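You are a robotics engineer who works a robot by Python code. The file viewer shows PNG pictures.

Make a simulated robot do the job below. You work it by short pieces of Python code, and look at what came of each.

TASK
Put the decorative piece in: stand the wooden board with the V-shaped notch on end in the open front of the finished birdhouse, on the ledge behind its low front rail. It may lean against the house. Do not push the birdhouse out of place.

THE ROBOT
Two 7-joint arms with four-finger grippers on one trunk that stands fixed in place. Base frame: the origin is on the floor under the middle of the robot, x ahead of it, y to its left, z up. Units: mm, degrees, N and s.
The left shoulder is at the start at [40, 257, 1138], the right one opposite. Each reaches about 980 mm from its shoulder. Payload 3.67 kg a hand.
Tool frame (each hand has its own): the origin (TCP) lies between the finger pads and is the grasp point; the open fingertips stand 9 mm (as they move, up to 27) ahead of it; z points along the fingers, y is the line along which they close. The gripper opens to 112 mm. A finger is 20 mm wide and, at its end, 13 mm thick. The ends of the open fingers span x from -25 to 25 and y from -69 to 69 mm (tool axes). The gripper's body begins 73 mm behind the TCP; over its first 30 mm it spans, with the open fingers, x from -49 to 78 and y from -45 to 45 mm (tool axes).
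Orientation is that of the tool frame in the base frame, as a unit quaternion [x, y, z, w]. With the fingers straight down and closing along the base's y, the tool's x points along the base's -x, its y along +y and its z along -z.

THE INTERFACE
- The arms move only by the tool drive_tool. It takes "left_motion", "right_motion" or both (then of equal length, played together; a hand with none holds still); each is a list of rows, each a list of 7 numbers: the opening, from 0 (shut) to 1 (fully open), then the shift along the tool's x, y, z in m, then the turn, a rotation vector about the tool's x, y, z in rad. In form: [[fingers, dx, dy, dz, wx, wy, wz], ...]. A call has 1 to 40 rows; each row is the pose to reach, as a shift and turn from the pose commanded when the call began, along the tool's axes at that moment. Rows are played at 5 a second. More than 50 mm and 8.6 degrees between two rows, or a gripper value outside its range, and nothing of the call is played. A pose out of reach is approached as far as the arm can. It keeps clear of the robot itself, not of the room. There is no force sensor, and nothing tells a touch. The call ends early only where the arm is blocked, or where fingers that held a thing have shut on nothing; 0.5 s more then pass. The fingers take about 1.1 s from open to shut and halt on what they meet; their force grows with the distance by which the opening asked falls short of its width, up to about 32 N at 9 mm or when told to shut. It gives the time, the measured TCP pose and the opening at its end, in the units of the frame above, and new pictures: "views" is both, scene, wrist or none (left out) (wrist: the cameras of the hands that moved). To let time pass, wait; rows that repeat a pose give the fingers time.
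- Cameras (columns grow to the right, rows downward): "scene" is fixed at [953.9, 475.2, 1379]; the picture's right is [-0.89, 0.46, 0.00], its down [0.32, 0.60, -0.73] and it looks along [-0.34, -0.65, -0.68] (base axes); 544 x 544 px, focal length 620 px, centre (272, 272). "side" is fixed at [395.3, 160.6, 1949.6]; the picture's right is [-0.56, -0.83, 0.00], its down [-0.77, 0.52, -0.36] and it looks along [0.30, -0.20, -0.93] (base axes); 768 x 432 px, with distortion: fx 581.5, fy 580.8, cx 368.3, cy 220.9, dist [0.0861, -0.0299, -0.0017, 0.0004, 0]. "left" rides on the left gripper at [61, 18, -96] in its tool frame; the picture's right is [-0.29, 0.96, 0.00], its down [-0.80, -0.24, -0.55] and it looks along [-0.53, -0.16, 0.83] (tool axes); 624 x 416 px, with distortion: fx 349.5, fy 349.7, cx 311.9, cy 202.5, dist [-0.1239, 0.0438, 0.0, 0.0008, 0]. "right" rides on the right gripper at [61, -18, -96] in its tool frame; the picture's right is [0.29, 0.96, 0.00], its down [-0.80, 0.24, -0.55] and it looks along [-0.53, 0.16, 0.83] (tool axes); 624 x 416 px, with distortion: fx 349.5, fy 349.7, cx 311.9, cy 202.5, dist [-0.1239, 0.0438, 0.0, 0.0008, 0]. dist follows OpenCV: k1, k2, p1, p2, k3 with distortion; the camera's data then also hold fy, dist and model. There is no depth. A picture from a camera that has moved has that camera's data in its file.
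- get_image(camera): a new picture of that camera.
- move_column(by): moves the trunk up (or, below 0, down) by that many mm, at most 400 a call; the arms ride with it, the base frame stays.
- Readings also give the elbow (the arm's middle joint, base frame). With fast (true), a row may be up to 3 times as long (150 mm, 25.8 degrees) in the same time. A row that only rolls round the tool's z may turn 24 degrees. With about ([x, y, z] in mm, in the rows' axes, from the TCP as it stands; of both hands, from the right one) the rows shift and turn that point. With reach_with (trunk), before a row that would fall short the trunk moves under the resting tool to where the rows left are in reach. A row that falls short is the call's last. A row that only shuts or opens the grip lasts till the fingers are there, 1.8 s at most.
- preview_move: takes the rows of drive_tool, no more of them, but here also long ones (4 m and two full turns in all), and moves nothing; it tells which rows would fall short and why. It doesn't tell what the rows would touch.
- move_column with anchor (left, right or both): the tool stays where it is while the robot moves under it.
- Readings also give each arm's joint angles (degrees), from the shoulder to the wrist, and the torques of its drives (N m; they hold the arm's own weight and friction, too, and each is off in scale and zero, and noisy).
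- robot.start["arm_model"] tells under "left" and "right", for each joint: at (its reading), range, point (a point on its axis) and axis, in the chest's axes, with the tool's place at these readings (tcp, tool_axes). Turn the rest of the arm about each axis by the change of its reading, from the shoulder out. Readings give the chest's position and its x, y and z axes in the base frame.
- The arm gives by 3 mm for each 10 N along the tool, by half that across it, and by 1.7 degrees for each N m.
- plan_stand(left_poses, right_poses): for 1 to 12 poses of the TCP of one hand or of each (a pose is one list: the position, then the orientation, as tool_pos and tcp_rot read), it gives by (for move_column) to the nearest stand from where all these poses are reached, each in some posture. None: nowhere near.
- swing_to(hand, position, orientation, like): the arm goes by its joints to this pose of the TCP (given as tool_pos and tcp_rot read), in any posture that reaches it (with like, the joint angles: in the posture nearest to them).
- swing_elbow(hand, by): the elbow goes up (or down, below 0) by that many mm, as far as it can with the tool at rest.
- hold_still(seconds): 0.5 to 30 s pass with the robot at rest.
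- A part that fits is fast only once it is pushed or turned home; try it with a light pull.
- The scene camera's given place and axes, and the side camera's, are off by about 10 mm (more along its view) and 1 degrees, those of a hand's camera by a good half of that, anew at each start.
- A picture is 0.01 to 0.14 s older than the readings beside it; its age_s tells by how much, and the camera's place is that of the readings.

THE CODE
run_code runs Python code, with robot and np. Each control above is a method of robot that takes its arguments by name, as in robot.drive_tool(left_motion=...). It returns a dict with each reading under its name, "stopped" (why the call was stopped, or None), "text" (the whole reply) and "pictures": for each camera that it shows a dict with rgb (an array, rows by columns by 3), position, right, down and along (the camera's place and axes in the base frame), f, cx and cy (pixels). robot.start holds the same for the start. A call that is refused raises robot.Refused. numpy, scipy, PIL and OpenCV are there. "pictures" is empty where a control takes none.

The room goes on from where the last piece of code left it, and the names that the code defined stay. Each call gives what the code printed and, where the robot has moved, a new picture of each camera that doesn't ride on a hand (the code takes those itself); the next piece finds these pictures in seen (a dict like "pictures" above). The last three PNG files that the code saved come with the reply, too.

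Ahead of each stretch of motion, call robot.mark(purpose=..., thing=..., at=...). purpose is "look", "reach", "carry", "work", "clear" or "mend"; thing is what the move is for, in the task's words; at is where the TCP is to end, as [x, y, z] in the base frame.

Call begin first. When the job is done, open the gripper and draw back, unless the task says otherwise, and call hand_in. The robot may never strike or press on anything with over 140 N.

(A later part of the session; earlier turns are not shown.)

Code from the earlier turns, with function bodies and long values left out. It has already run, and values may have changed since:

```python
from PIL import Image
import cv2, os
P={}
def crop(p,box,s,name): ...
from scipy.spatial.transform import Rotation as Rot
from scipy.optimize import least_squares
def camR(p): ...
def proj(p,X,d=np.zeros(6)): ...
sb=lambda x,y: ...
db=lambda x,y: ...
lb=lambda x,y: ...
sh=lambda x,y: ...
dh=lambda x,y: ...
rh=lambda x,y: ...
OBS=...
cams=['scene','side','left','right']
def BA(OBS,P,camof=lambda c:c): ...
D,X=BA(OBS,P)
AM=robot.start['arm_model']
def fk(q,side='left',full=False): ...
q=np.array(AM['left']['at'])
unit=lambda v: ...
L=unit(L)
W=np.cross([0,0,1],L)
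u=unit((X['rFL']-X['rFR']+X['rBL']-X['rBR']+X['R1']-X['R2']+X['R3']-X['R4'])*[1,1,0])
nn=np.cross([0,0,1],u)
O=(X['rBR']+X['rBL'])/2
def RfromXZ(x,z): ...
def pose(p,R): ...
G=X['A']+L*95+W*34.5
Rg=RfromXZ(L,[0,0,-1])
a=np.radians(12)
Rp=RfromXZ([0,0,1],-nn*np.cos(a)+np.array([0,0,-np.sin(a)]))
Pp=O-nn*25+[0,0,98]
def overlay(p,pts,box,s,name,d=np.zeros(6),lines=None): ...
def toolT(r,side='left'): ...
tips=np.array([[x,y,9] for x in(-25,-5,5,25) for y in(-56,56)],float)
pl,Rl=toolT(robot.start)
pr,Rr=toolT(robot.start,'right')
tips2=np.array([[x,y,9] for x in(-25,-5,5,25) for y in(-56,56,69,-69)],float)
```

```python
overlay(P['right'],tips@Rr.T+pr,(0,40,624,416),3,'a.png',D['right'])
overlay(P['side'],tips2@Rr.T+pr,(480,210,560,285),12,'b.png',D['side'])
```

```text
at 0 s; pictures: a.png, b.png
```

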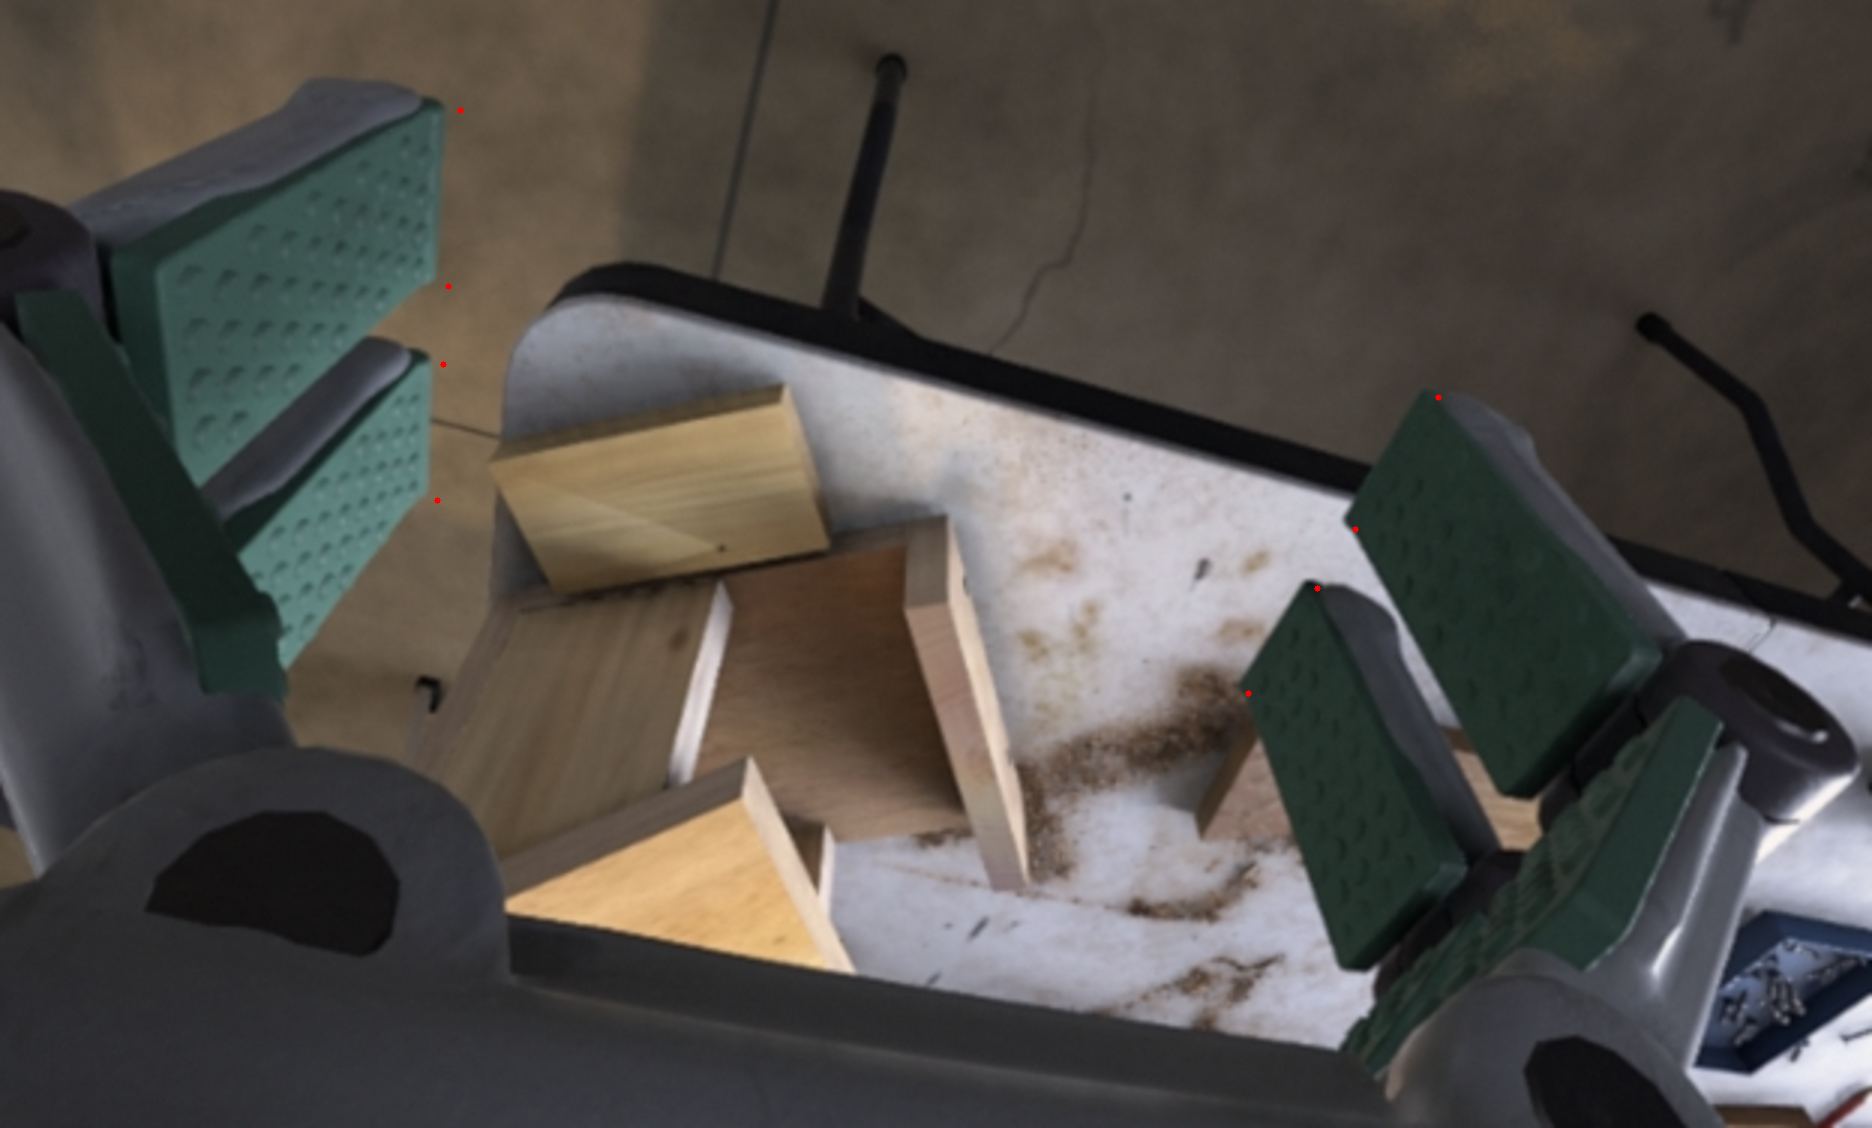

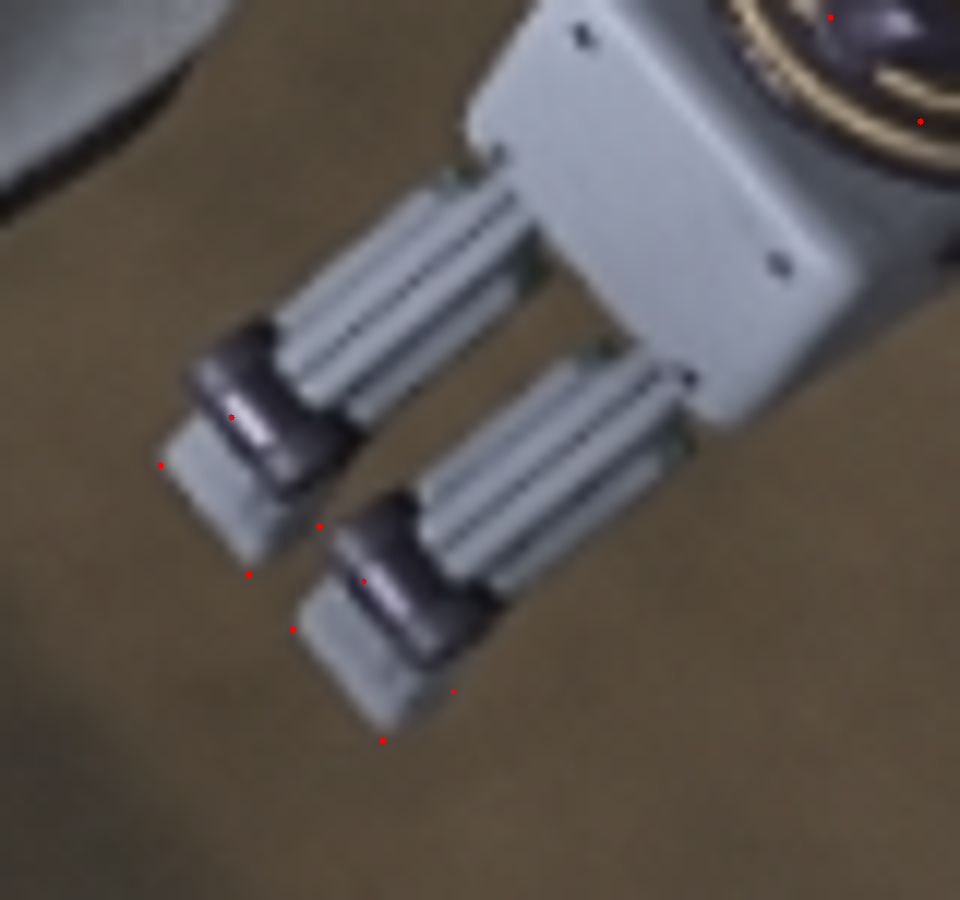

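```python
FIX=[]
def addfix(c,p,R,y,xs,uvs,s,off,sig):
    for x,uv in zip(xs,uvs): FIX.append((c,R@np.array([x,y,9.])+p,np.array(uv)/s+off,sig))
xs=[24.7,5.3,-5.3,-24.7]
def toolfromcam(p,side):
    sg=1 if side=='left' else -1
    return None
addfix('left',pl,Rl,-56,xs,[(396,364),(478,491),(517,549),(586,654)],3,[0,60],2)
addfix('left',pl,Rl,56,xs,[(1378,88),(1392,259),(1398,337),(1406,472)],3,[0,60],2)
addfix('right',pr,Rr,-56,xs,[(443,104),(436,280),(431,355),(428,490)],3,[0,40],2)
addfix('right',pr,Rr,56,xs,[(1426,391),(1344,519),(1306,581),(1240,685)],3,[0,40],2)
addfix('scene',pl,Rl,-56,xs[::-1],[(145,517),(251,478),(304,460),(406,421)],7,[380,150],1)
addfix('scene',pr,Rr,-56,xs[::-1],[(175,324),(271,302),(320,292),(413,272)],8,[250,0],1)
addfix('side',pr,Rr,68,xs[::-1],[(160,458),(250,568),(295,622),(385,735)],12,[480,210],1)
OBS['E'].append(('right',(1203/3,837/3+40)))
def BA(OBS,P,camof=lambda c:c.split('_')[0],X0=None,planes=(),verbose=True):
    names=list(OBS)
    def unpack(v): return {c:v[6*i:6*i+6] for i,c in enumerate(cams)},{n:v[24+3*i:27+3*i] for i,n in enumerate(names)}
    def res(v):
        D,X=unpack(v); r=[]
        byc={}
        for n in names:
            for c,uv in OBS[n]: byc.setdefault(c,[]).append((X[n],uv,0.5 if '_' not in c else 1.0))
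        for c,x,uv,sig in FIX: byc.setdefault(c,[]).append((x,uv,sig))
        for c,l in byc.items():
            r+=list(((proj(P[c],np.array([a[0] for a in l]),D[camof(c)])-np.array([a[1] for a in l]))/np.array([a[2] for a in l])[:,None]).ravel())
        for c in cams:
            k=1 if c in('scene','side') else 0.55
            r+=list(D[c]/(k*np.array([6,6,9,.011,.011,.011])))
        for g in planes:
            z=np.array([X[n][2] for n in g]); r+=list((z-z.mean())/0.5)
        return np.array(r)
    v0=np.concatenate([np.zeros(24)]+[(X0 or {}).get(n,[800,0,780]) for n in names])
    s=least_squares(res,v0,x_scale='jac',loss='soft_l1',f_scale=2)
    D,X=unpack(s.x)
    C=np.linalg.inv(s.jac.T@s.jac); sd=np.sqrt(np.diag(C))
    for c in cams: print(c,D[c][:3],np.degrees(D[c][3:]).round(2).tolist())
    if verbose:
      for i,n in enumerate(names): print(n,X[n],sd[24+3*i:27+3*i],[ (c,round(float(np.linalg.norm(proj(P[c],X[n],D[camof(c)])[0]-uv)),1)) for c,uv in OBS[n]])
    print([round(float(np.linalg.norm(proj(P[c],x,D[camof(c)])[0]-uv)),1) for c,x,uv,sig in FIX])
    return D,X
planes=[list('ABCDEF'),['Ab','Fb','rFRb','rFLb'],['rFL','rBL','rFR','rBR'],['wLo','wLi','wRi','wRo'],['R1','R2'],['R3','R4']]
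D,X=BA(OBS,P,X0=X,planes=planes)
def ray(p,uv,d):
    R0=camR(p); R=R0@Rot.from_rotvec(d[3:]).as_matrix(); o=p['position']+R0@d[:3]
    K=np.array([[p['f'],0,p['cx']],[0,p.get('fy',p['f']),p['cy']],[0,0,1]])
    xy=cv2.undistortPoints(np.array([[uv]],float),K,np.array(p.get('dist',np.zeros(5)),float))[0,0]
    return o,R@unit([xy[0],xy[1],1])
def onz(p,uv,z,d):
    o,v=ray(p,uv,d); return o+v*(z-o[2])/v[2]
for uv in [(215,192),(405,447),(478,543)]: print('edge',onz(P['scene'],uv,737,D['scene']))
for nm,uv in [('L base',(229,175)),('L base2',(299,133)),('drill',(197,182)),('tape',(182,368)),('tray',(160,322)),('flat',(337,131))]: print(nm,onz(P['side'],uv,737,D['side']))
```

```text
scene [-2.2  0.1  6.2] [-0.34, -0.48, -0.14]
side [  2.2  -4.6 -14.5] [0.17, 0.02, 0.03]
left [ 2.6 -5.2  0.1] [-0.19, 0.04, -0.36]
right [ 3.9  0.1 -1.4] [-0.25, 0.04, -0.36]
A [755.9 166.5 754.8] [1.3 1.  1.3] [('scene', 0.3), ('side', 0.2), ('left', 0.2)]
B [848.  162.2 754.9] [1.6 1.1 1.4] [('scene', 0.2), ('side', 0.3), ('left', 0.3)]
C [832.8 114.5 754.8] [1.5 1.1 1.4] [('scene', 0.1), ('side', 1.4), ('left', 0.7)]
D [810.3  69.1 755.2] [1.4 1.  1.4] [('scene', 0.3), ('side', 0.5), ('left', 0.5)]
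E [851.6 -21.2 754.9] [1.4 1.1 1.3] [('scene', 0.2), ('side', 0.7), ('left', 0.3), ('right', 0.5)]
F [749.7 -30.6 754.9] [1.1 1.1 1.3] [('scene', 0.3), ('side', 0.6), ('left', 0.5)]
Ab [755.9 166.9 739. ] [1.3 1.  1.3] [('scene', 0.1), ('side', 0.5), ('left', 0.3)]
Fb [750.2 -31.3 738.9] [1.4 1.2 1.4] [('side', 0.4), ('left', 0.3)]
R1 [ 892.  -179.3  883.6] [1.3 1.4 1.1] [('scene', 0.2), ('side', 0.2)]
R2 [ 730.4 -271.   883.8] [0.9 0.8 1. ] [('scene', 0.4), ('side', 0.7), ('right', 0.1)]
R1b [ 892.8 -179.5  865.4] [1.3 1.6 1.7] [('scene', 0.1), ('side', 0.2)]
R2b [ 730.5 -271.1  865.8] [1.  0.8 1. ] [('scene', 0.1), ('right', 0.1)]
R3 [ 954.8 -288.5  934. ] [1.5 1.8 1.5] [('scene', 0.2), ('side', 0.5)]
R4 [ 792.9 -380.6  934.2] [1.1 1.7 1.4] [('scene', 0.3), ('side', 0.5)]
S1 [ 928.3 -270.8  922.9] [1.4 1.7 1.7] [('scene', 0.0), ('side', 0.1)]
S2 [ 787.6 -355.7  924.5] [1.1 1.7 1.5] [('scene', 0.0), ('side', 0.1)]
K1 [ 797.8 -379.6 1023.4] [1.1 1.7 1.4] [('scene', 0.1), ('side', 0.1)]
K2 [ 805.3 -393.3 1023.6] [1.1 1.8 1.4] [('scene', 0.0), ('side', 0.1)]
rFL [ 860.8 -119.4  798.1] [1.3 1.1 1.2] [('scene', 0.3), ('side', 0.4), ('right', 0.7)]
rBL [ 869.3 -134.1  797.3] [1.3 1.2 1.2] [('scene', 0.2), ('side', 0.5), ('right', 0.6)]
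rFR [ 700.5 -209.6  797.8] [0.9 0.9 1.1] [('scene', 0.3), ('side', 0.2), ('right', 0.4)]
rBR [ 708.5 -224.   797.7] [0.9 0.9 1.1] [('scene', 0.6), ('side', 0.1), ('right', 0.3)]
rFRb [ 701.3 -209.4  739.3] [1.1 1.  1.3] [('scene', 0.4), ('side', 0.6), ('right', 0.5)]
rFLb [ 861.9 -119.6  739. ] [1.4 1.4 1.4] [('scene', 0.2), ('side', 0.5)]
rs1 [ 825.9 -137.9  750.2] [1.3 1.6 2. ] [('scene', 0.1), ('side', 0.1)]
rs2 [ 729.3 -191.9  748.3] [1.1 1.6 2. ] [('scene', 0.0), ('side', 0.0)]
wLo [ 909.5 -205.8  756.5] [1.5 1.3 1.4] [('scene', 0.4), ('side', 0.1), ('right', 0.3)]
wLi [ 895.7 -215.   756.2] [1.4 1.3 1.4] [('scene', 0.2), ('side', 0.2), ('right', 0.2)]
wRi [ 764.8 -288.   756.4] [1.1 1.2 1.4] [('scene', 0.3), ('side', 0.2), ('right', 0.2)]
wRo [ 750.5 -295.7  756.6] [1.1 1.2 1.4] [('scene', 0.6), ('side', 0.2), ('right', 0.5)]
[0.6, 0.6, 1.1, 0.8, 0.5, 0.4, 1.1, 1.0, 1.1, 1.3, 1.1, 0.8, 0.5, 0.3, 0.7, 0.5, 0.6, 0.2, 0.5, 0.5, 0.6, 0.2, 0.4, 0.3, 0.3, 0.5, 0.1, 0.7]
edge [ 641.  -360.2  737. ]
edge [644.6 199.4 737. ]
edge [644.1 323.9 737. ]
L base [1069.3   95.2  737. ]
L base2 [1074.4  -98.4  737. ]
drill [1094.2  164.9  737. ]
tape [737.1 386.  737. ]
tray [847.5 380.8 737. ]
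flat [1028.3 -177.2  737. ]
at 0 s; pictures: none, as the robot has not moved
```

```python
def frames(X):
    L=unit((X['F']-X['A'])*[1,1,0]); W=np.cross([0,0,1],L)
    u=unit((X['rFL']-X['rFR']+X['rBL']-X['rBR']+X['R1']-X['R2']+X['R3']-X['R4'])*[1,1,0]); nn=np.cross([0,0,1],u)
    O=(X['rBR']+X['rBL'])/2; O[2]=np.mean([X[k][2] for k in ['wLo','wLi','wRi','wRo']])
    return L,W,u,nn,O
L,W,u,nn,O=frames(X)
Z=np.array([0,0,1.])
def rows(p0,R0,seq):
    return [[float(g)]+list(map(float,R0.T@(p-p0)/1000))+list(map(float,Rot.from_matrix(R0.T@R).as_rotvec())) for g,p,R in seq]
def Rlean(deg):
    a=np.radians(deg); return RfromXZ(L,-Z*np.cos(a)+W*np.sin(a))
G=X['A']+L*95.5+W*34.5; G[2]=763
S=np.array([40,257,1138.])
for off,lean in [(0,4),(0,6),(0,8),(0,10),(-10,4),(-10,6),(-10,8),(-20,0),(-30,0),(-40,0),(-50,0)]:
    p=G+W*off+Z*180; R=Rlean(lean)
    r=robot.preview_move(left_motion=rows(pl,Rl,[(1,p,R)]))
    print(off,lean,round(np.linalg.norm(p-R[:,2]*221.5-S)),r['text'])
```

```text
0 4 756 every row is in reach
0 6 748 every row is in reach
0 8 741 every row is in reach
0 10 733 every row is in reach
-10 4 746 every row is in reach
-10 6 739 every row is in reach
-10 8 731 every row is in reach
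-20 0 751 every row is in reach
-30 0 742 every row is in reach
-40 0 732 every row is in reach
-50 0 722 every row is in reach
at 0 s; pictures: scene, side
```

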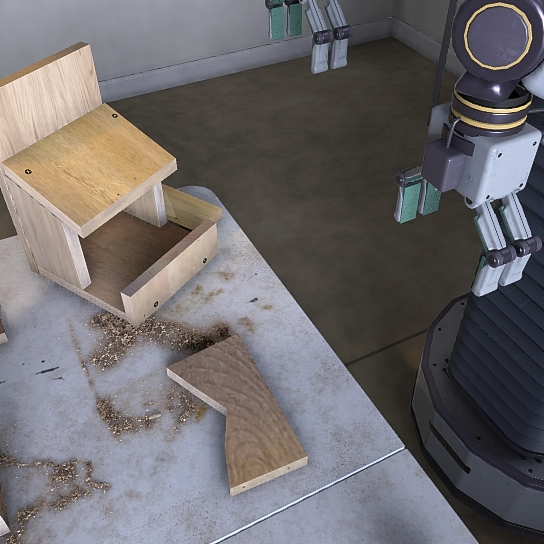

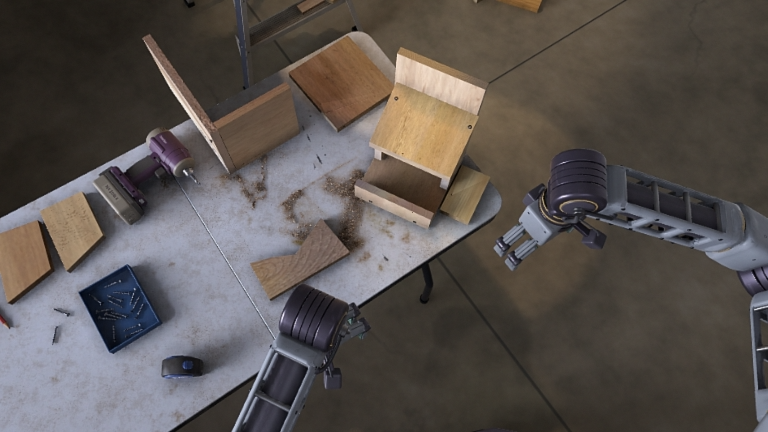

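```python
for off,lean in [(0,0),(-5,0),(-10,0),(-15,0),(0,2),(0,3),(20,0)]:
    p=G+W*off+Z*180; R=Rlean(lean)
    r=robot.preview_move(left_motion=rows(pl,Rl,[(1,p,R)]))
    print(off,lean,round(np.linalg.norm(p-R[:,2]*221.5-S)),r['text'])
print(r.keys())
a=np.radians(9)
Rp=RfromXZ(Z,-nn*np.cos(a)-Z*np.sin(a)); Pp=O-nn*21-u*14+Z*98
for dz in (160,180,200):
  for h in (0,70):
    p=Pp+Z*(dz+h)
    r=robot.preview_move(left_motion=rows(pl,Rl,[(1,G-W*25+Z*dz,Rlean(0)),(1,G-W*45+Z*(dz+80),Rlean(0)),(1,Pp+Z*(dz+70),Rp),(1,p,Rp)]))
    print(dz,h,round(np.linalg.norm(p-Rp[:,2]*221.5-S)),r['text'])
```

```text
0 0 771 left hand would fall short: row 1 (row 1: the arm is stretched; short by 16.0 mm and 6.0 degrees; no clear posture reaches the last pose from here; it does with the tool turned by [-1.0, -30.0, 0.0] degrees about the base axes; with reach_with the robot looks for a place from which the rows are in reach)
-5 0 766 left hand would fall short: row 1 (row 1: the arm is stretched; short by 11.0 mm and 4.0 degrees; no clear posture reaches the last pose from here; it does with the tool turned by [-1.0, -30.0, 0.0] degrees about the base axes; with reach_with the robot looks for a place from which the rows are in reach)
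-10 0 761 left hand would fall short: row 1 (row 1: the arm is stretched; short by 7.0 mm and 3.0 degrees; no clear posture reaches the last pose from here; it does with the tool turned by [-1.0, -30.0, 0.0] degrees about the base axes; with reach_with the robot looks for a place from which the rows are in reach)
-15 0 756 every row is in reach
0 2 763 left hand would fall short: row 1 (row 1: the arm is stretched; short by 9.0 mm and 3.0 degrees; no clear posture reaches the last pose from here; it does with the tool turned by [-1.0, -30.0, 0.0] degrees about the base axes; with reach_with the robot looks for a place from which the rows are in reach)
0 3 760 left hand would fall short: row 1 (row 1: the arm is stretched; short by 5.0 mm and 2.0 degrees; no clear posture reaches the last pose from here; it does with the tool turned by [-1.0, -30.0, 0.0] degrees about the base axes; with reach_with the robot looks for a place from which the rows are in reach)
20 0 790 left hand would fall short: row 1 (row 1: the arm is stretched; short by 36.0 mm and 12.0 degrees; no clear posture reaches the last pose from here; it does with the tool turned by [-1.0, -30.0, 0.0] degrees about the base axes; with reach_with the robot looks for a place from which the rows are in reach)
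dict_keys(['stopped', 'text', 'left hand would fall short', 'pictures'])
160 0 700 every row is in reach
160 70 695 every row is in reach
180 0 698 every row is in reach
180 70 694 every row is in reach
200 0 696 every row is in reach
200 70 695 every row is in reach
at 0 s; pictures: scene, side
```

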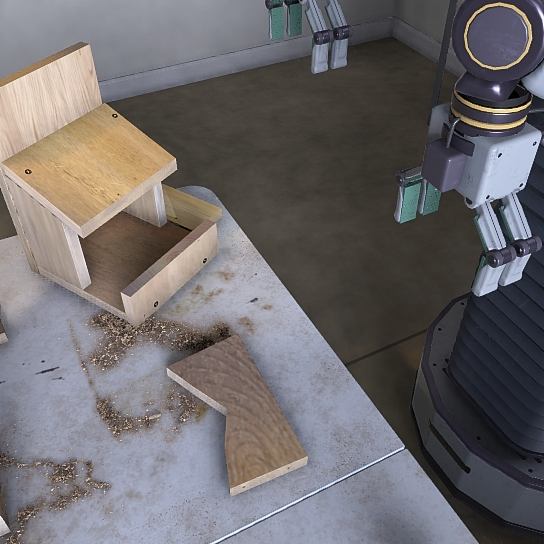

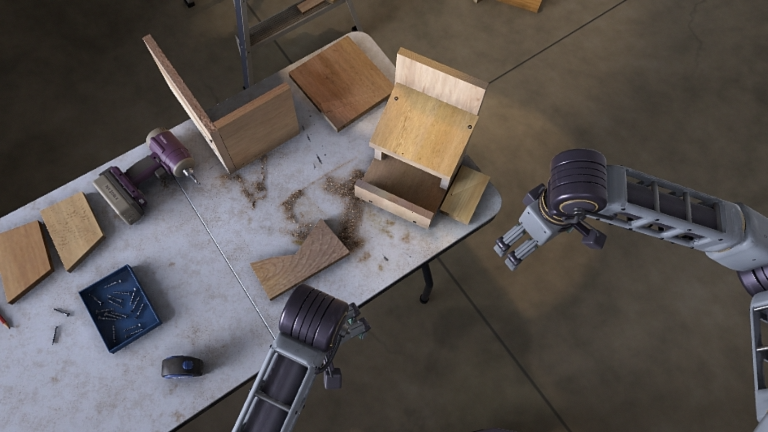

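```python
from scipy.spatial.transform import Slerp
sm=lambda t:t*t*(3-2*t)
def slerp(R0,R1,s): return R0@Rot.from_rotvec(Rot.from_matrix(R0.T@R1).as_rotvec()*s).as_matrix()
cur=dict(g=1.0,p=pl.copy(),R=Rl.copy())
def seg(a,b,n,f=sm):
    return [(a[0]+(b[0]-a[0])*f(i/n),a[1]+(b[1]-a[1])*f(i/n),slerp(a[2],b[2],f(i/n))) for i in range(1,n+1)]
now=lambda:(cur['g'],cur['p'],cur['R'])
def play(seq,**k):
    r=robot.drive_tool(left_motion=rows(cur['p'],cur['R'],seq),**k)
    cur.update(g=seq[-1][0],p=seq[-1][1].copy(),R=seq[-1][2].copy())
    p,R=toolT(r); print(r['text']); print('stopped',r['stopped'],'err',p-cur['p'],np.degrees(Rot.from_matrix(R@cur['R'].T).as_rotvec()))
    return r
G=X['A']+L*95+W*34.5; G[2]=765
robot.mark(purpose='reach',thing='wooden board with the V-shaped notch',at=[float(v) for v in G-W*3])
seq=seg(now(),(0.87,G-W*3+Z*215,Rlean(8)),18)
print(robot.preview_move(left_motion=rows(cur['p'],cur['R'],seq))['text'])
r=play(seq)
if r['stopped'] is None:
    r=robot.move_column(by=-165); print(r['text'])
    cur['p']=cur['p']-Z*165
def snap(tag,cs=('left','scene','side')):
    for c in cs:
        rr=robot.get_image(camera=c); P[f'{c}_{tag}']=rr['pictures'][c]
    return rr
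snap('1')
p1,R1_=toolT(r); g1=r['left_finger_gap']
board=[X[k] for k in 'ABCDEFA']
overlay(P['left_1'],np.array([[x,y*g1/2,z] for x in(-25,25) for y in(-1,1) for z in (10,15,20)])@R1_.T+p1,(0,0,624,416),3,'a.png',D['left'],[board])
```

```text
every row is in reach
t: 4.9
left_tool_pos: [783.2, 70.2, 982.0]
left_tcp_rot: [-0.692, 0.718, -0.049, 0.049]
left_finger_gap: 97.9
left_joint angles: [89.6, 4.2, -72.7, 36.9, -108.3, 92.7, -61.1]
left_joint torques: [22.22, 1.72, 7.96, 5.84, -0.81, -0.49, -0.06]
left_elbow: [393.7, 251.3, 1145.5]
right_tool_pos: [518.4, -274.0, 1006.6]
right_tcp_rot: [0.001, 1.0, 0.0, -0.001]
right_finger_gap: 112.0
right_joint angles: [67.6, 55.4, -50.2, 110.8, -95.0, 113.8, -130.1]
right_joint torques: [20.2, 4.71, 10.69, 2.07, 0.02, -0.12, -0.05]
right_elbow: [250.1, -532.9, 1074.2]
left joints allow a turn about the tool's z of: [110.0, -240.0]
trunk travel left (down, up): [-258.0, 256.0]
chest position: [6.2, -1.5, 1137.3]
chest axes: [[1.0, 0.0, -0.0054], [0.0, 1.0, 0.0012], [0.0054, -0.0012, 1.0]]
stopped None err [-1.2 -0.4  2. ] [ 0.1  0.  -0.3]
t: 7.5
left_tool_pos: [783.3, 71.1, 817.5]
left_tcp_rot: [-0.692, 0.718, -0.049, 0.049]
left_finger_gap: 97.9
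left_joint angles: [89.2, 4.0, -71.4, 36.6, -109.6, 93.1, -61.4]
left_joint torques: [22.2, 0.24, 7.21, 5.52, -0.83, -0.75, -0.14]
left_elbow: [392.6, 250.5, 977.9]
right_tool_pos: [518.0, -273.3, 842.2]
right_tcp_rot: [0.001, 1.0, 0.0, -0.001]
right_finger_gap: 112.0
right_joint angles: [67.6, 55.3, -50.1, 110.6, -95.1, 113.8, -130.2]
right_joint torques: [20.31, 4.77, 10.38, 1.99, -0.06, -0.12, 0.02]
right_elbow: [250.1, -530.6, 908.1]
trunk travel left (down, up): [-93.0, 421.0]
chest position: [4.3, -0.7, 971.9]
chest axes: [[1.0, 0.0, -0.0052], [0.0, 1.0, 0.0012], [0.0052, -0.0012, 1.0]]
at 7 s; pictures: scene, side, a.png
```

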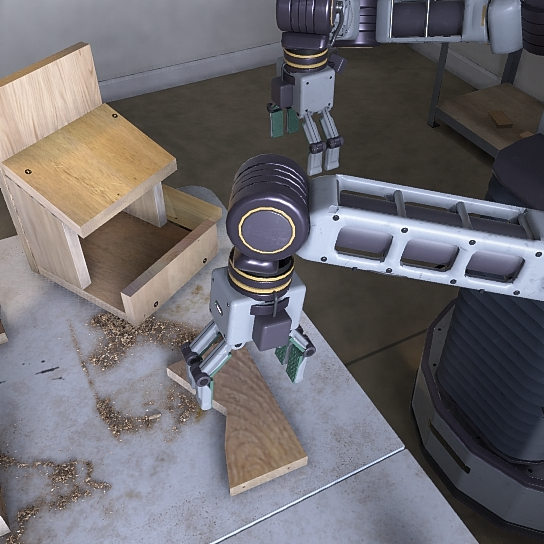

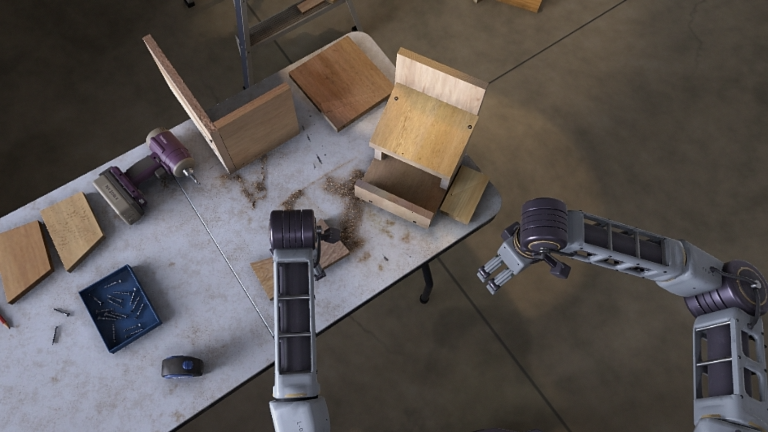

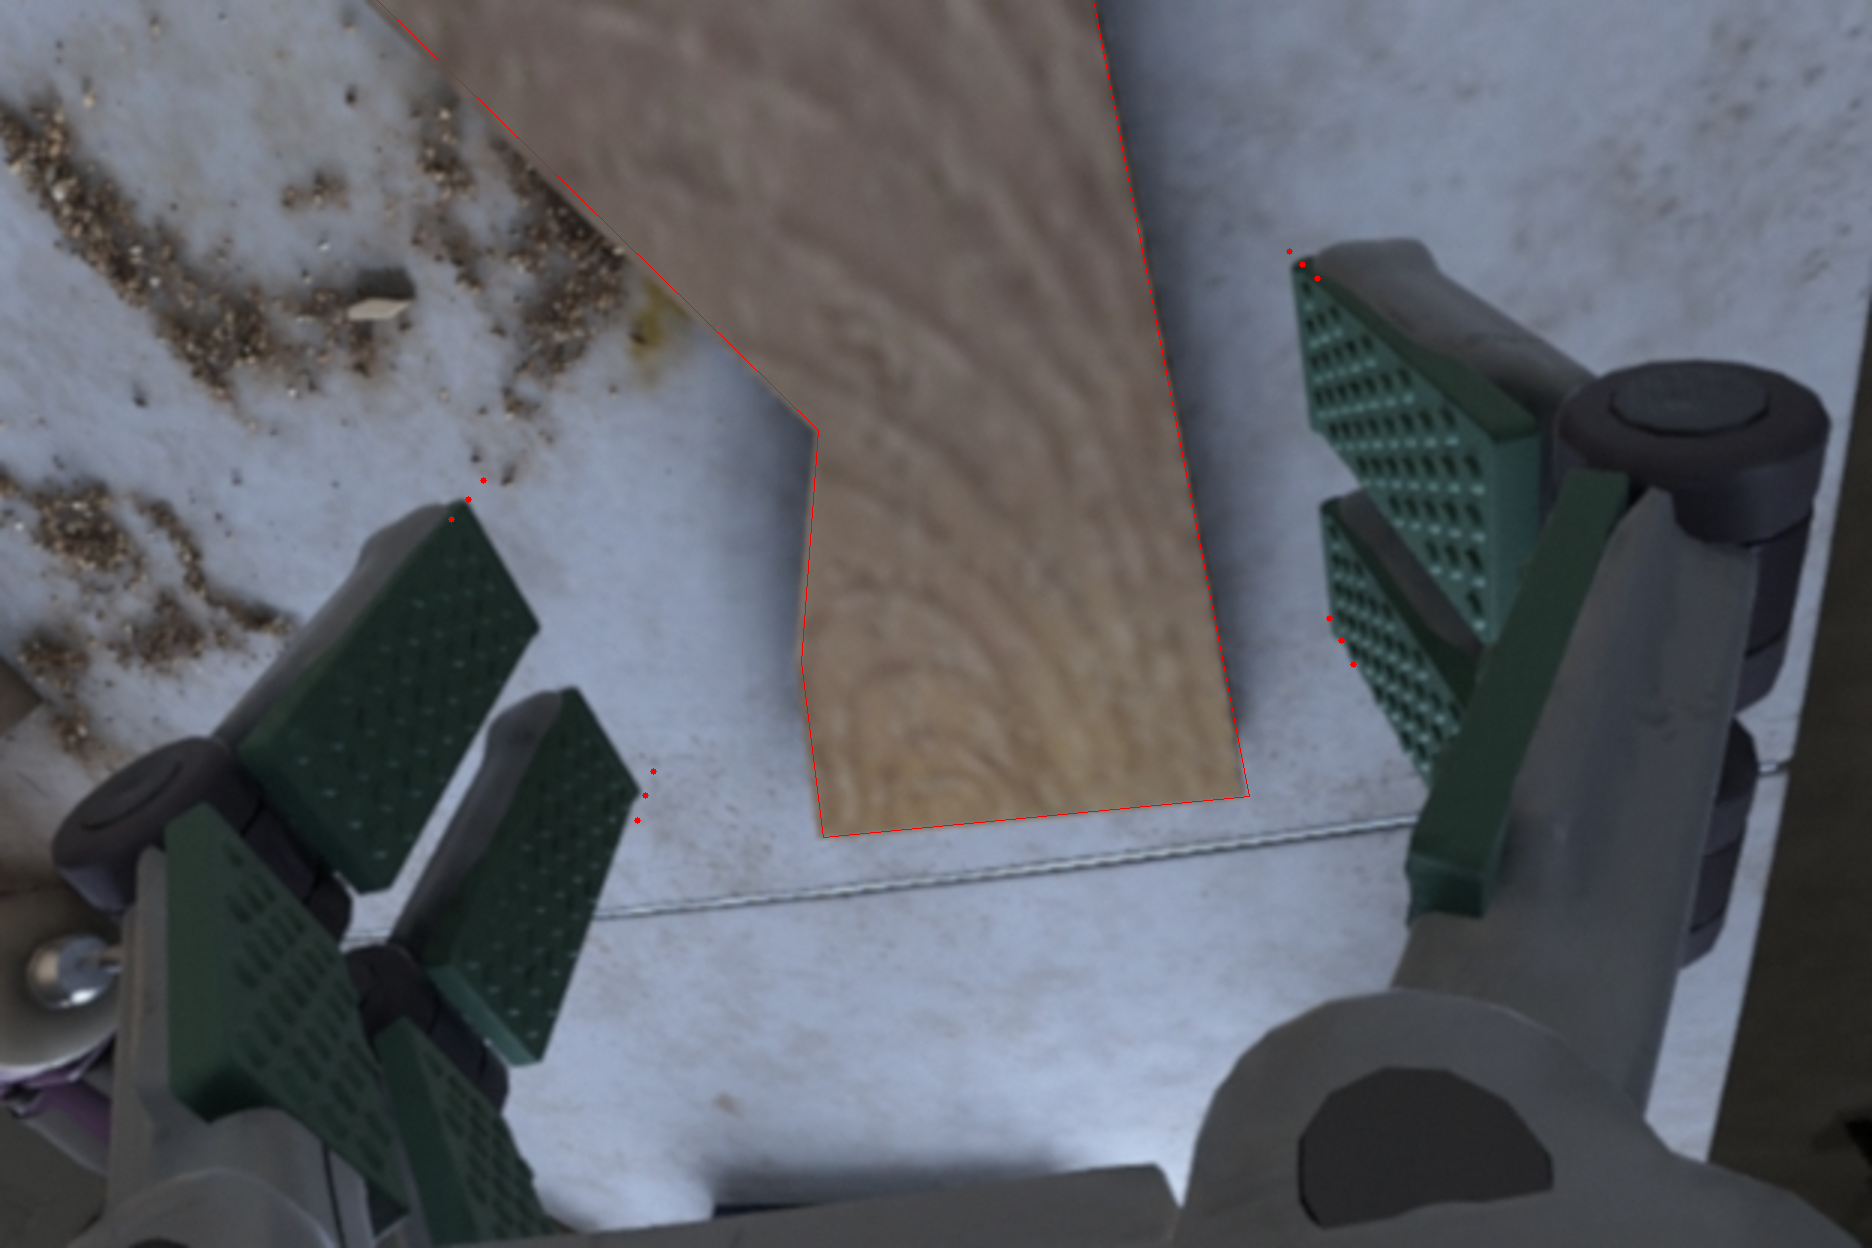

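```python
cur.update(p=p1.copy(),R=R1_.copy())
robot.mark(purpose='reach',thing='wooden board with the V-shaped notch',at=[float(v) for v in G-W*26])
k0=(0.87,G-W*4-Z*1.5,Rlean(5.7))
k1=(0.68,G-W*26,Rlean(0))
seq=seg(now(),k0,7)+seg(k0,k1,7)+[(0.0,k1[1],k1[2])]
print(robot.preview_move(left_motion=rows(cur['p'],cur['R'],seq))['text'])
r=play(seq)
snap('2'); p2,R2_=toolT(r); g2=r['left_finger_gap']
overlay(P['left_2'],np.array([[x,y*g2/2,z] for x in(-25,25) for y in(-1,1) for z in (20,23.5,27)])@R2_.T+p2,(0,0,624,416),3,'a.png',D['left'],[[b-W*26 for b in board]])
crop(P['scene_2'],(160,290,380,510),5,'b.png')
```

```text
every row is in reach
t: 11.4
left_tool_pos: [761.4, 70.3, 763.8]
left_tcp_rot: [-0.698, 0.716, -0.001, -0.001]
left_finger_gap: 70.0
left_joint angles: [86.1, 1.5, -72.0, 31.5, -107.3, 95.6, -63.0]
left_joint torques: [22.0, 0.6, 6.85, 4.98, -0.65, 0.1, -0.05]
left_elbow: [395.3, 235.9, 959.7]
right_tool_pos: [518.4, -273.8, 841.0]
right_tcp_rot: [0.001, 1.0, 0.0, -0.001]
right_finger_gap: 112.0
right_joint angles: [67.5, 55.4, -50.1, 110.6, -95.2, 113.7, -130.3]
right_joint torques: [20.44, 3.8, 10.8, 1.85, 0.08, -0.05, -0.1]
right_elbow: [246.4, -533.0, 905.4]
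left joints allow a turn about the tool's z of: [110.0, -240.0]
trunk travel left (down, up): [-93.0, 421.0]
chest position: [4.4, -0.8, 971.8]
chest axes: [[1.0, 0.0, -0.0053], [0.0, 1.0, 0.0014], [0.0053, -0.0014, 1.0]]
stopped None err [-0.  -1.  -1.2] [-0.2  0.   0.3]
at 11 s; pictures: scene, side, a.png, b.png
```

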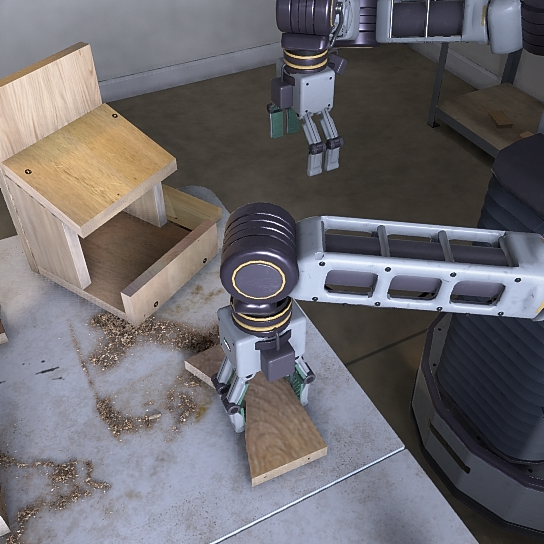

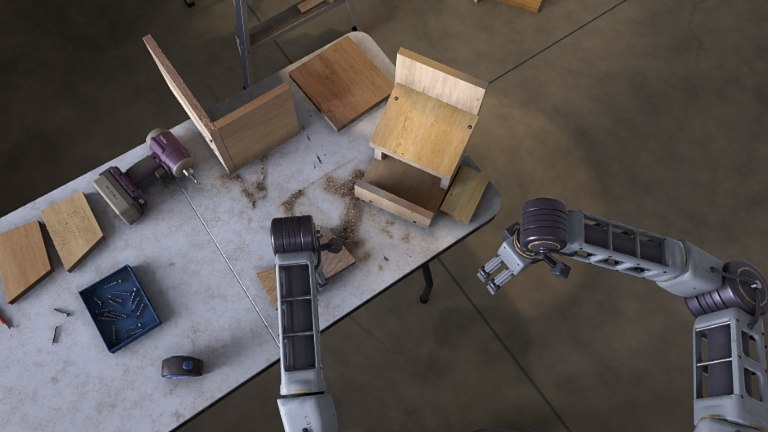

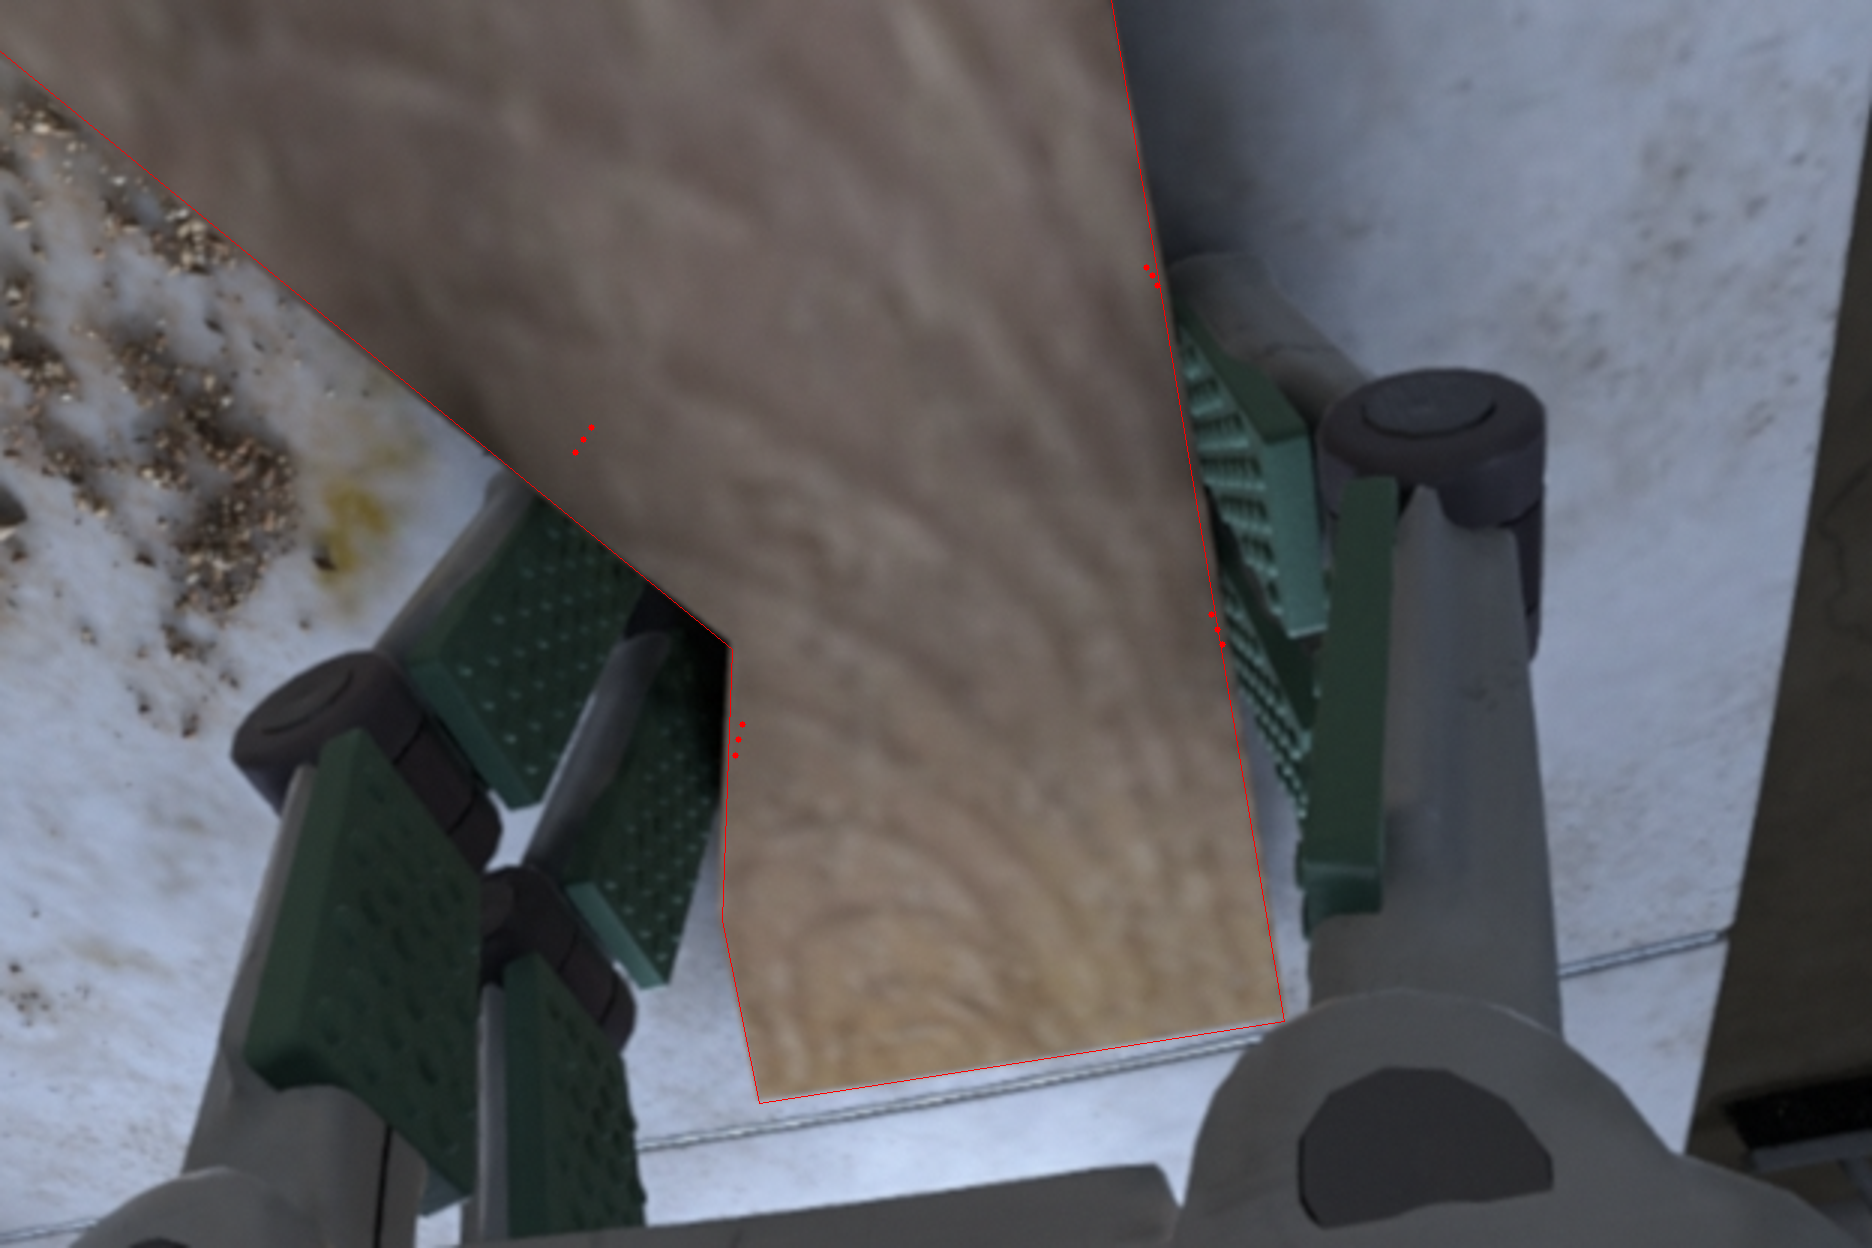

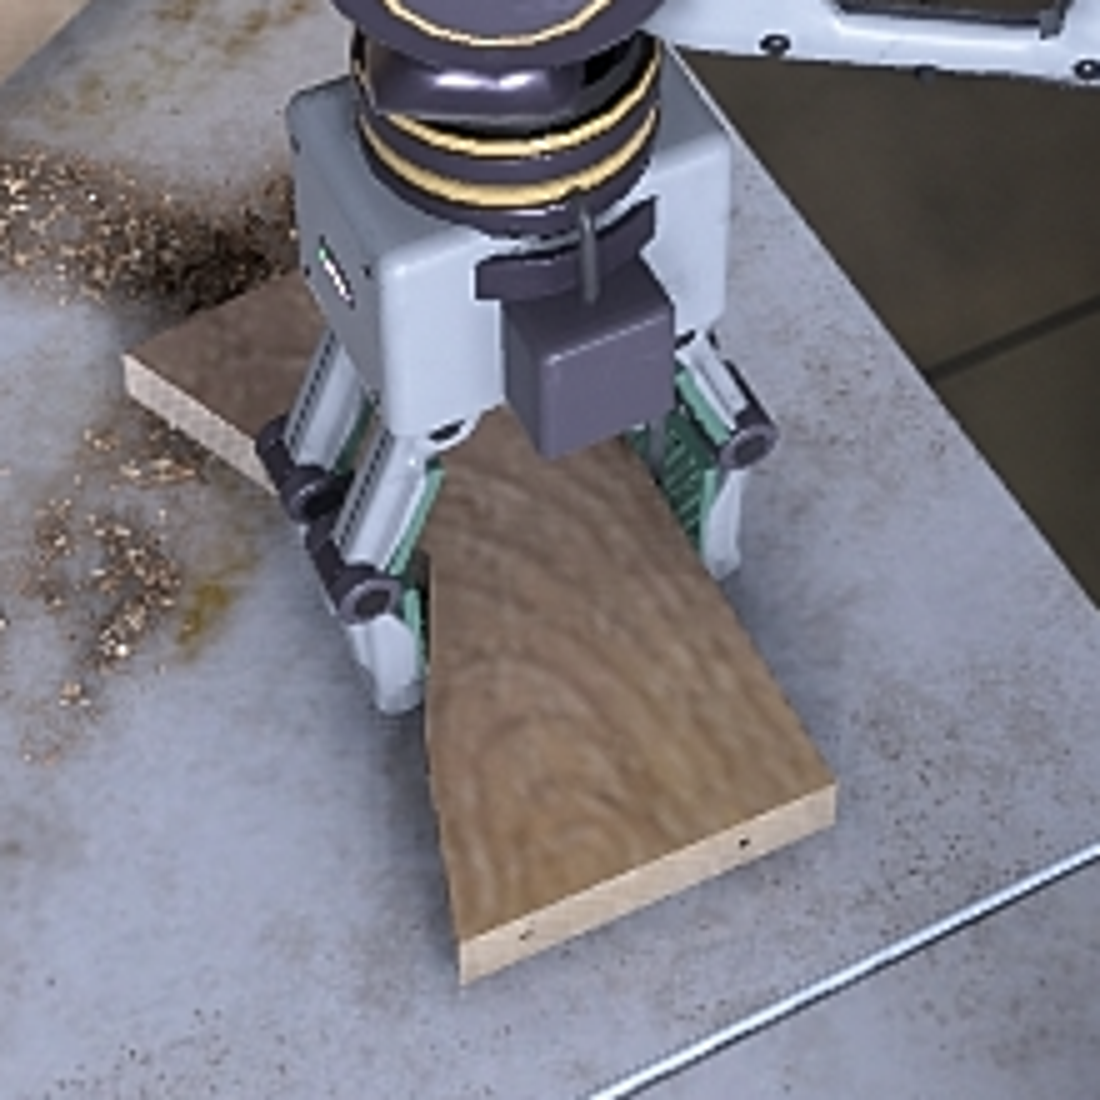

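```python
cur.update(p=p2.copy(),R=R2_.copy())
TH=17.0
Bt=np.array([R2_.T@(X[k]-W*26-p2) for k in 'ABCDEF']); print(Bt)
Bt3=np.vstack([Bt,Bt+[0,0,TH]])
dense=np.vstack([np.linspace(B_[i],B_[(i+1)%6],25) for B_ in (Bt,Bt+[0,0,TH]) for i in range(6)])
H=np.array([u,nn,Z]).T
def Rplace(deg):
    a=np.radians(deg); return RfromXZ(Z,-nn*np.cos(a)-Z*np.sin(a))
foot=(Bt[0]+Bt[1])/2+[0,0,TH]
def place(nf,h,deg,uf=-4,g=0.0):
    R=Rplace(deg); return (g,O+u*uf+nn*nf+Z*h-R@foot,R)
def boxd(q,lo,hi): return np.linalg.norm(np.maximum(0,np.maximum(np.array(lo)-q,q-np.array(hi))),axis=1).min()
def clear(seq):
    for g,p,R in seq:
        w=dense@R.T+p; q=(w-O)@H
        print(p,'table %.0f rail %.0f roof %.0f reach %.0f'%(w[:,2].min()-739,boxd(q,[-93,0,-18],[93,17,42]),boxd(q,[-96,-200,108],[96,-51.5,128]),np.linalg.norm(p-R[:,2]*221.5-[39,256,973])))
def bez(ps,t):
    ps=[np.array(p) for p in ps]
    while len(ps)>1: ps=[a+(b-a)*t for a,b in zip(ps[:-1],ps[1:])]
    return ps[0]
pre=place(-27,62,5)
N=24; seq=[]
for i in range(1,N+1):
    t=i/N; s=sm(t)
    p=bez([p2,p2+[-12,0,130],pre[1]+nn*120+Z*20,pre[1]],s)
    seq.append((0.0,p,slerp(R2_,pre[2],sm(np.clip((t-0.1)/0.75,0,1)))))
clear(seq)
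print(max(np.degrees(Rot.from_matrix(a[2].T@b[2]).magnitude()) for a,b in zip(seq[:-1],seq[1:])))
print(robot.preview_move(left_motion=rows(cur['p'],cur['R'],seq+[place(-29,0,9)]))['text'])
```

```text
[[-96.2  34.    8.7]
 [-94.2 -58.2   8.7]
 [-46.2 -44.3   8.9]
 [ -0.2 -22.9   8.6]
 [ 89.  -66.5   9.2]
 [101.   35.1   9.2]]
[761.2  70.3 765.8] table 1 rail 105 roof 203 reach 746
[760.7  70.1 771.4] table 6 rail 105 roof 200 reach 745
[759.8  69.4 780.1] table 15 rail 104 roof 196 reach 744
[758.5  67.7 791.2] table 23 rail 103 roof 188 reach 741
[756.9  64.5 804.2] table 31 rail 100 roof 180 reach 736
[754.9  59.3 818.4] table 38 rail 96 roof 170 reach 728
[752.8  51.7 833. ] table 44 rail 96 roof 161 reach 719
[750.5  41.6 847.6] table 50 rail 101 roof 151 reach 709
[748.3  28.8 861.5] table 55 rail 113 roof 143 reach 698
[746.3  13.5 874.4] table 59 rail 127 roof 137 reach 686
[744.8  -4.1 886. ] table 63 rail 139 roof 134 reach 674
[743.9 -23.4 895.9] table 66 rail 141 roof 134 reach 663
[743.8 -43.9 904.1] table 69 rail 132 roof 136 reach 653
[744.7 -65.  910.5] table 72 rail 115 roof 134 reach 646
[746.7 -86.1 915.1] table 75 rail 94 roof 125 reach 642
[ 749.6 -106.5  918.2] table 78 rail 70 roof 111 reach 641
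[ 753.4 -125.7  919.8] table 80 rail 48 roof 94 reach 644
[ 758.  -143.1  920.3] table 82 rail 30 roof 76 reach 649
[ 762.9 -158.5  919.9] table 82 rail 23 roof 60 reach 656
[ 767.9 -171.4  918.9] table 82 rail 22 roof 46 reach 665
[ 772.5 -181.7  917.7] table 81 rail 23 roof 34 reach 672
[ 776.2 -189.2  916.6] table 80 rail 22 roof 26 reach 679
[ 778.7 -193.8  915.8] table 79 rail 22 roof 20 reach 683
[ 779.6 -195.4  915.5] table 78 rail 23 roof 19 reach 684
7.431282466131402
every row is in reach
at 11 s; pictures: scene, side
```

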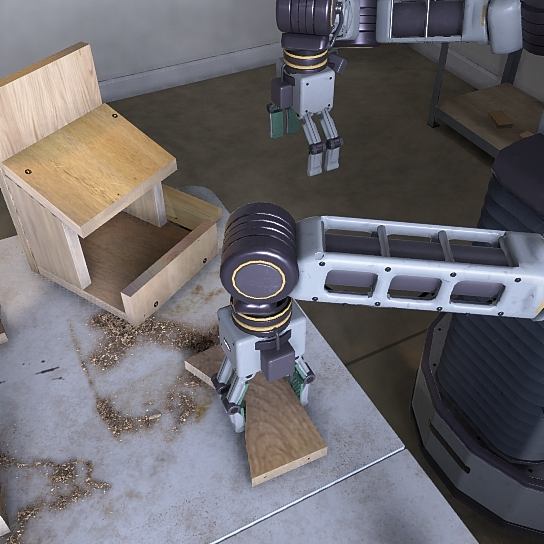

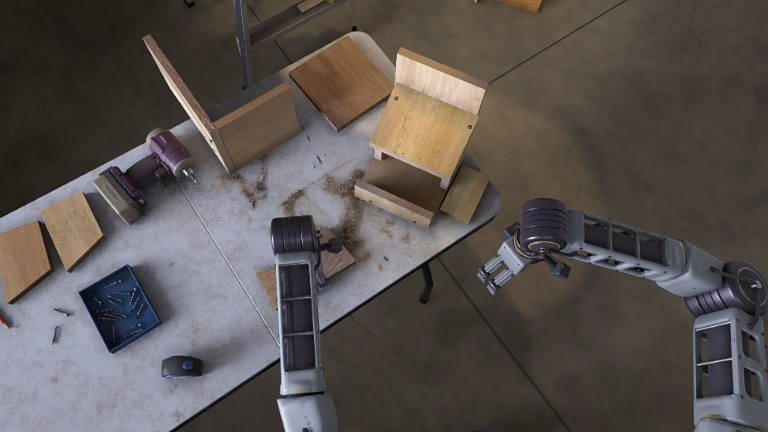

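```python
robot.mark(purpose='carry',thing='wooden board with the V-shaped notch',at=[float(v) for v in place(-29,0,9)[1]])
r=play(seq)
snap('3'); p3,R3_=toolT(r)
house=[[X[k] for k in ['rFL','rFR','rBR','rBL','rFL']],[X[k] for k in ['R1','R2','R4','R3','R1','R1b','R2b','R2']],[X['wLo'],X['wLi']],[X['wRo'],X['wRi']]]
def bl(p,R):
    w=Bt3@R.T+p; return [list(w[:6])+[w[0]],list(w[6:])+[w[6]]]
overlay(P['left_3'],[],(0,0,624,416),3,'a.png',D['left'],house+bl(p3,R3_)[:1])
overlay(P['scene_3'],[],(0,20,300,350),4,'b.png',D['scene'],house+bl(p3,R3_))
overlay(P['side_3'],[],(320,30,510,260),5,'c.png',D['side'],house+bl(p3,R3_))
```

```text
t: 17.2
left_tool_pos: [778.8, -196.5, 914.8]
left_tcp_rot: [0.639, -0.373, 0.581, 0.339]
left_finger_gap: 70.0
left_joint angles: [62.7, 0.4, -45.4, 61.8, -98.4, 30.8, -37.1]
left_joint torques: [21.68, -3.78, 8.63, 12.9, -0.19, -2.19, 0.04]
left_elbow: [362.9, 234.1, 831.3]
right_tool_pos: [518.4, -273.7, 841.0]
right_tcp_rot: [0.001, 1.0, 0.0, -0.001]
right_finger_gap: 112.0
right_joint angles: [67.7, 55.2, -50.1, 110.6, -95.1, 113.9, -130.2]
right_joint torques: [20.57, 4.23, 10.58, 2.1, 0.03, -0.04, -0.07]
right_elbow: [250.2, -532.6, 908.2]
left joints allow a turn about the tool's z of: [130.0, -220.0]
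trunk travel left (down, up): [-93.0, 421.0]
chest position: [5.3, -1.1, 970.2]
chest axes: [[1.0, 0.0, -0.0053], [0.0, 1.0, 0.0017], [0.0053, -0.0017, 1.0]]
stopped None err [-0.8 -1.1 -0.7] [0.4 0.2 0. ]
at 17 s; pictures: scene, side, a.png, b.png, c.png
```

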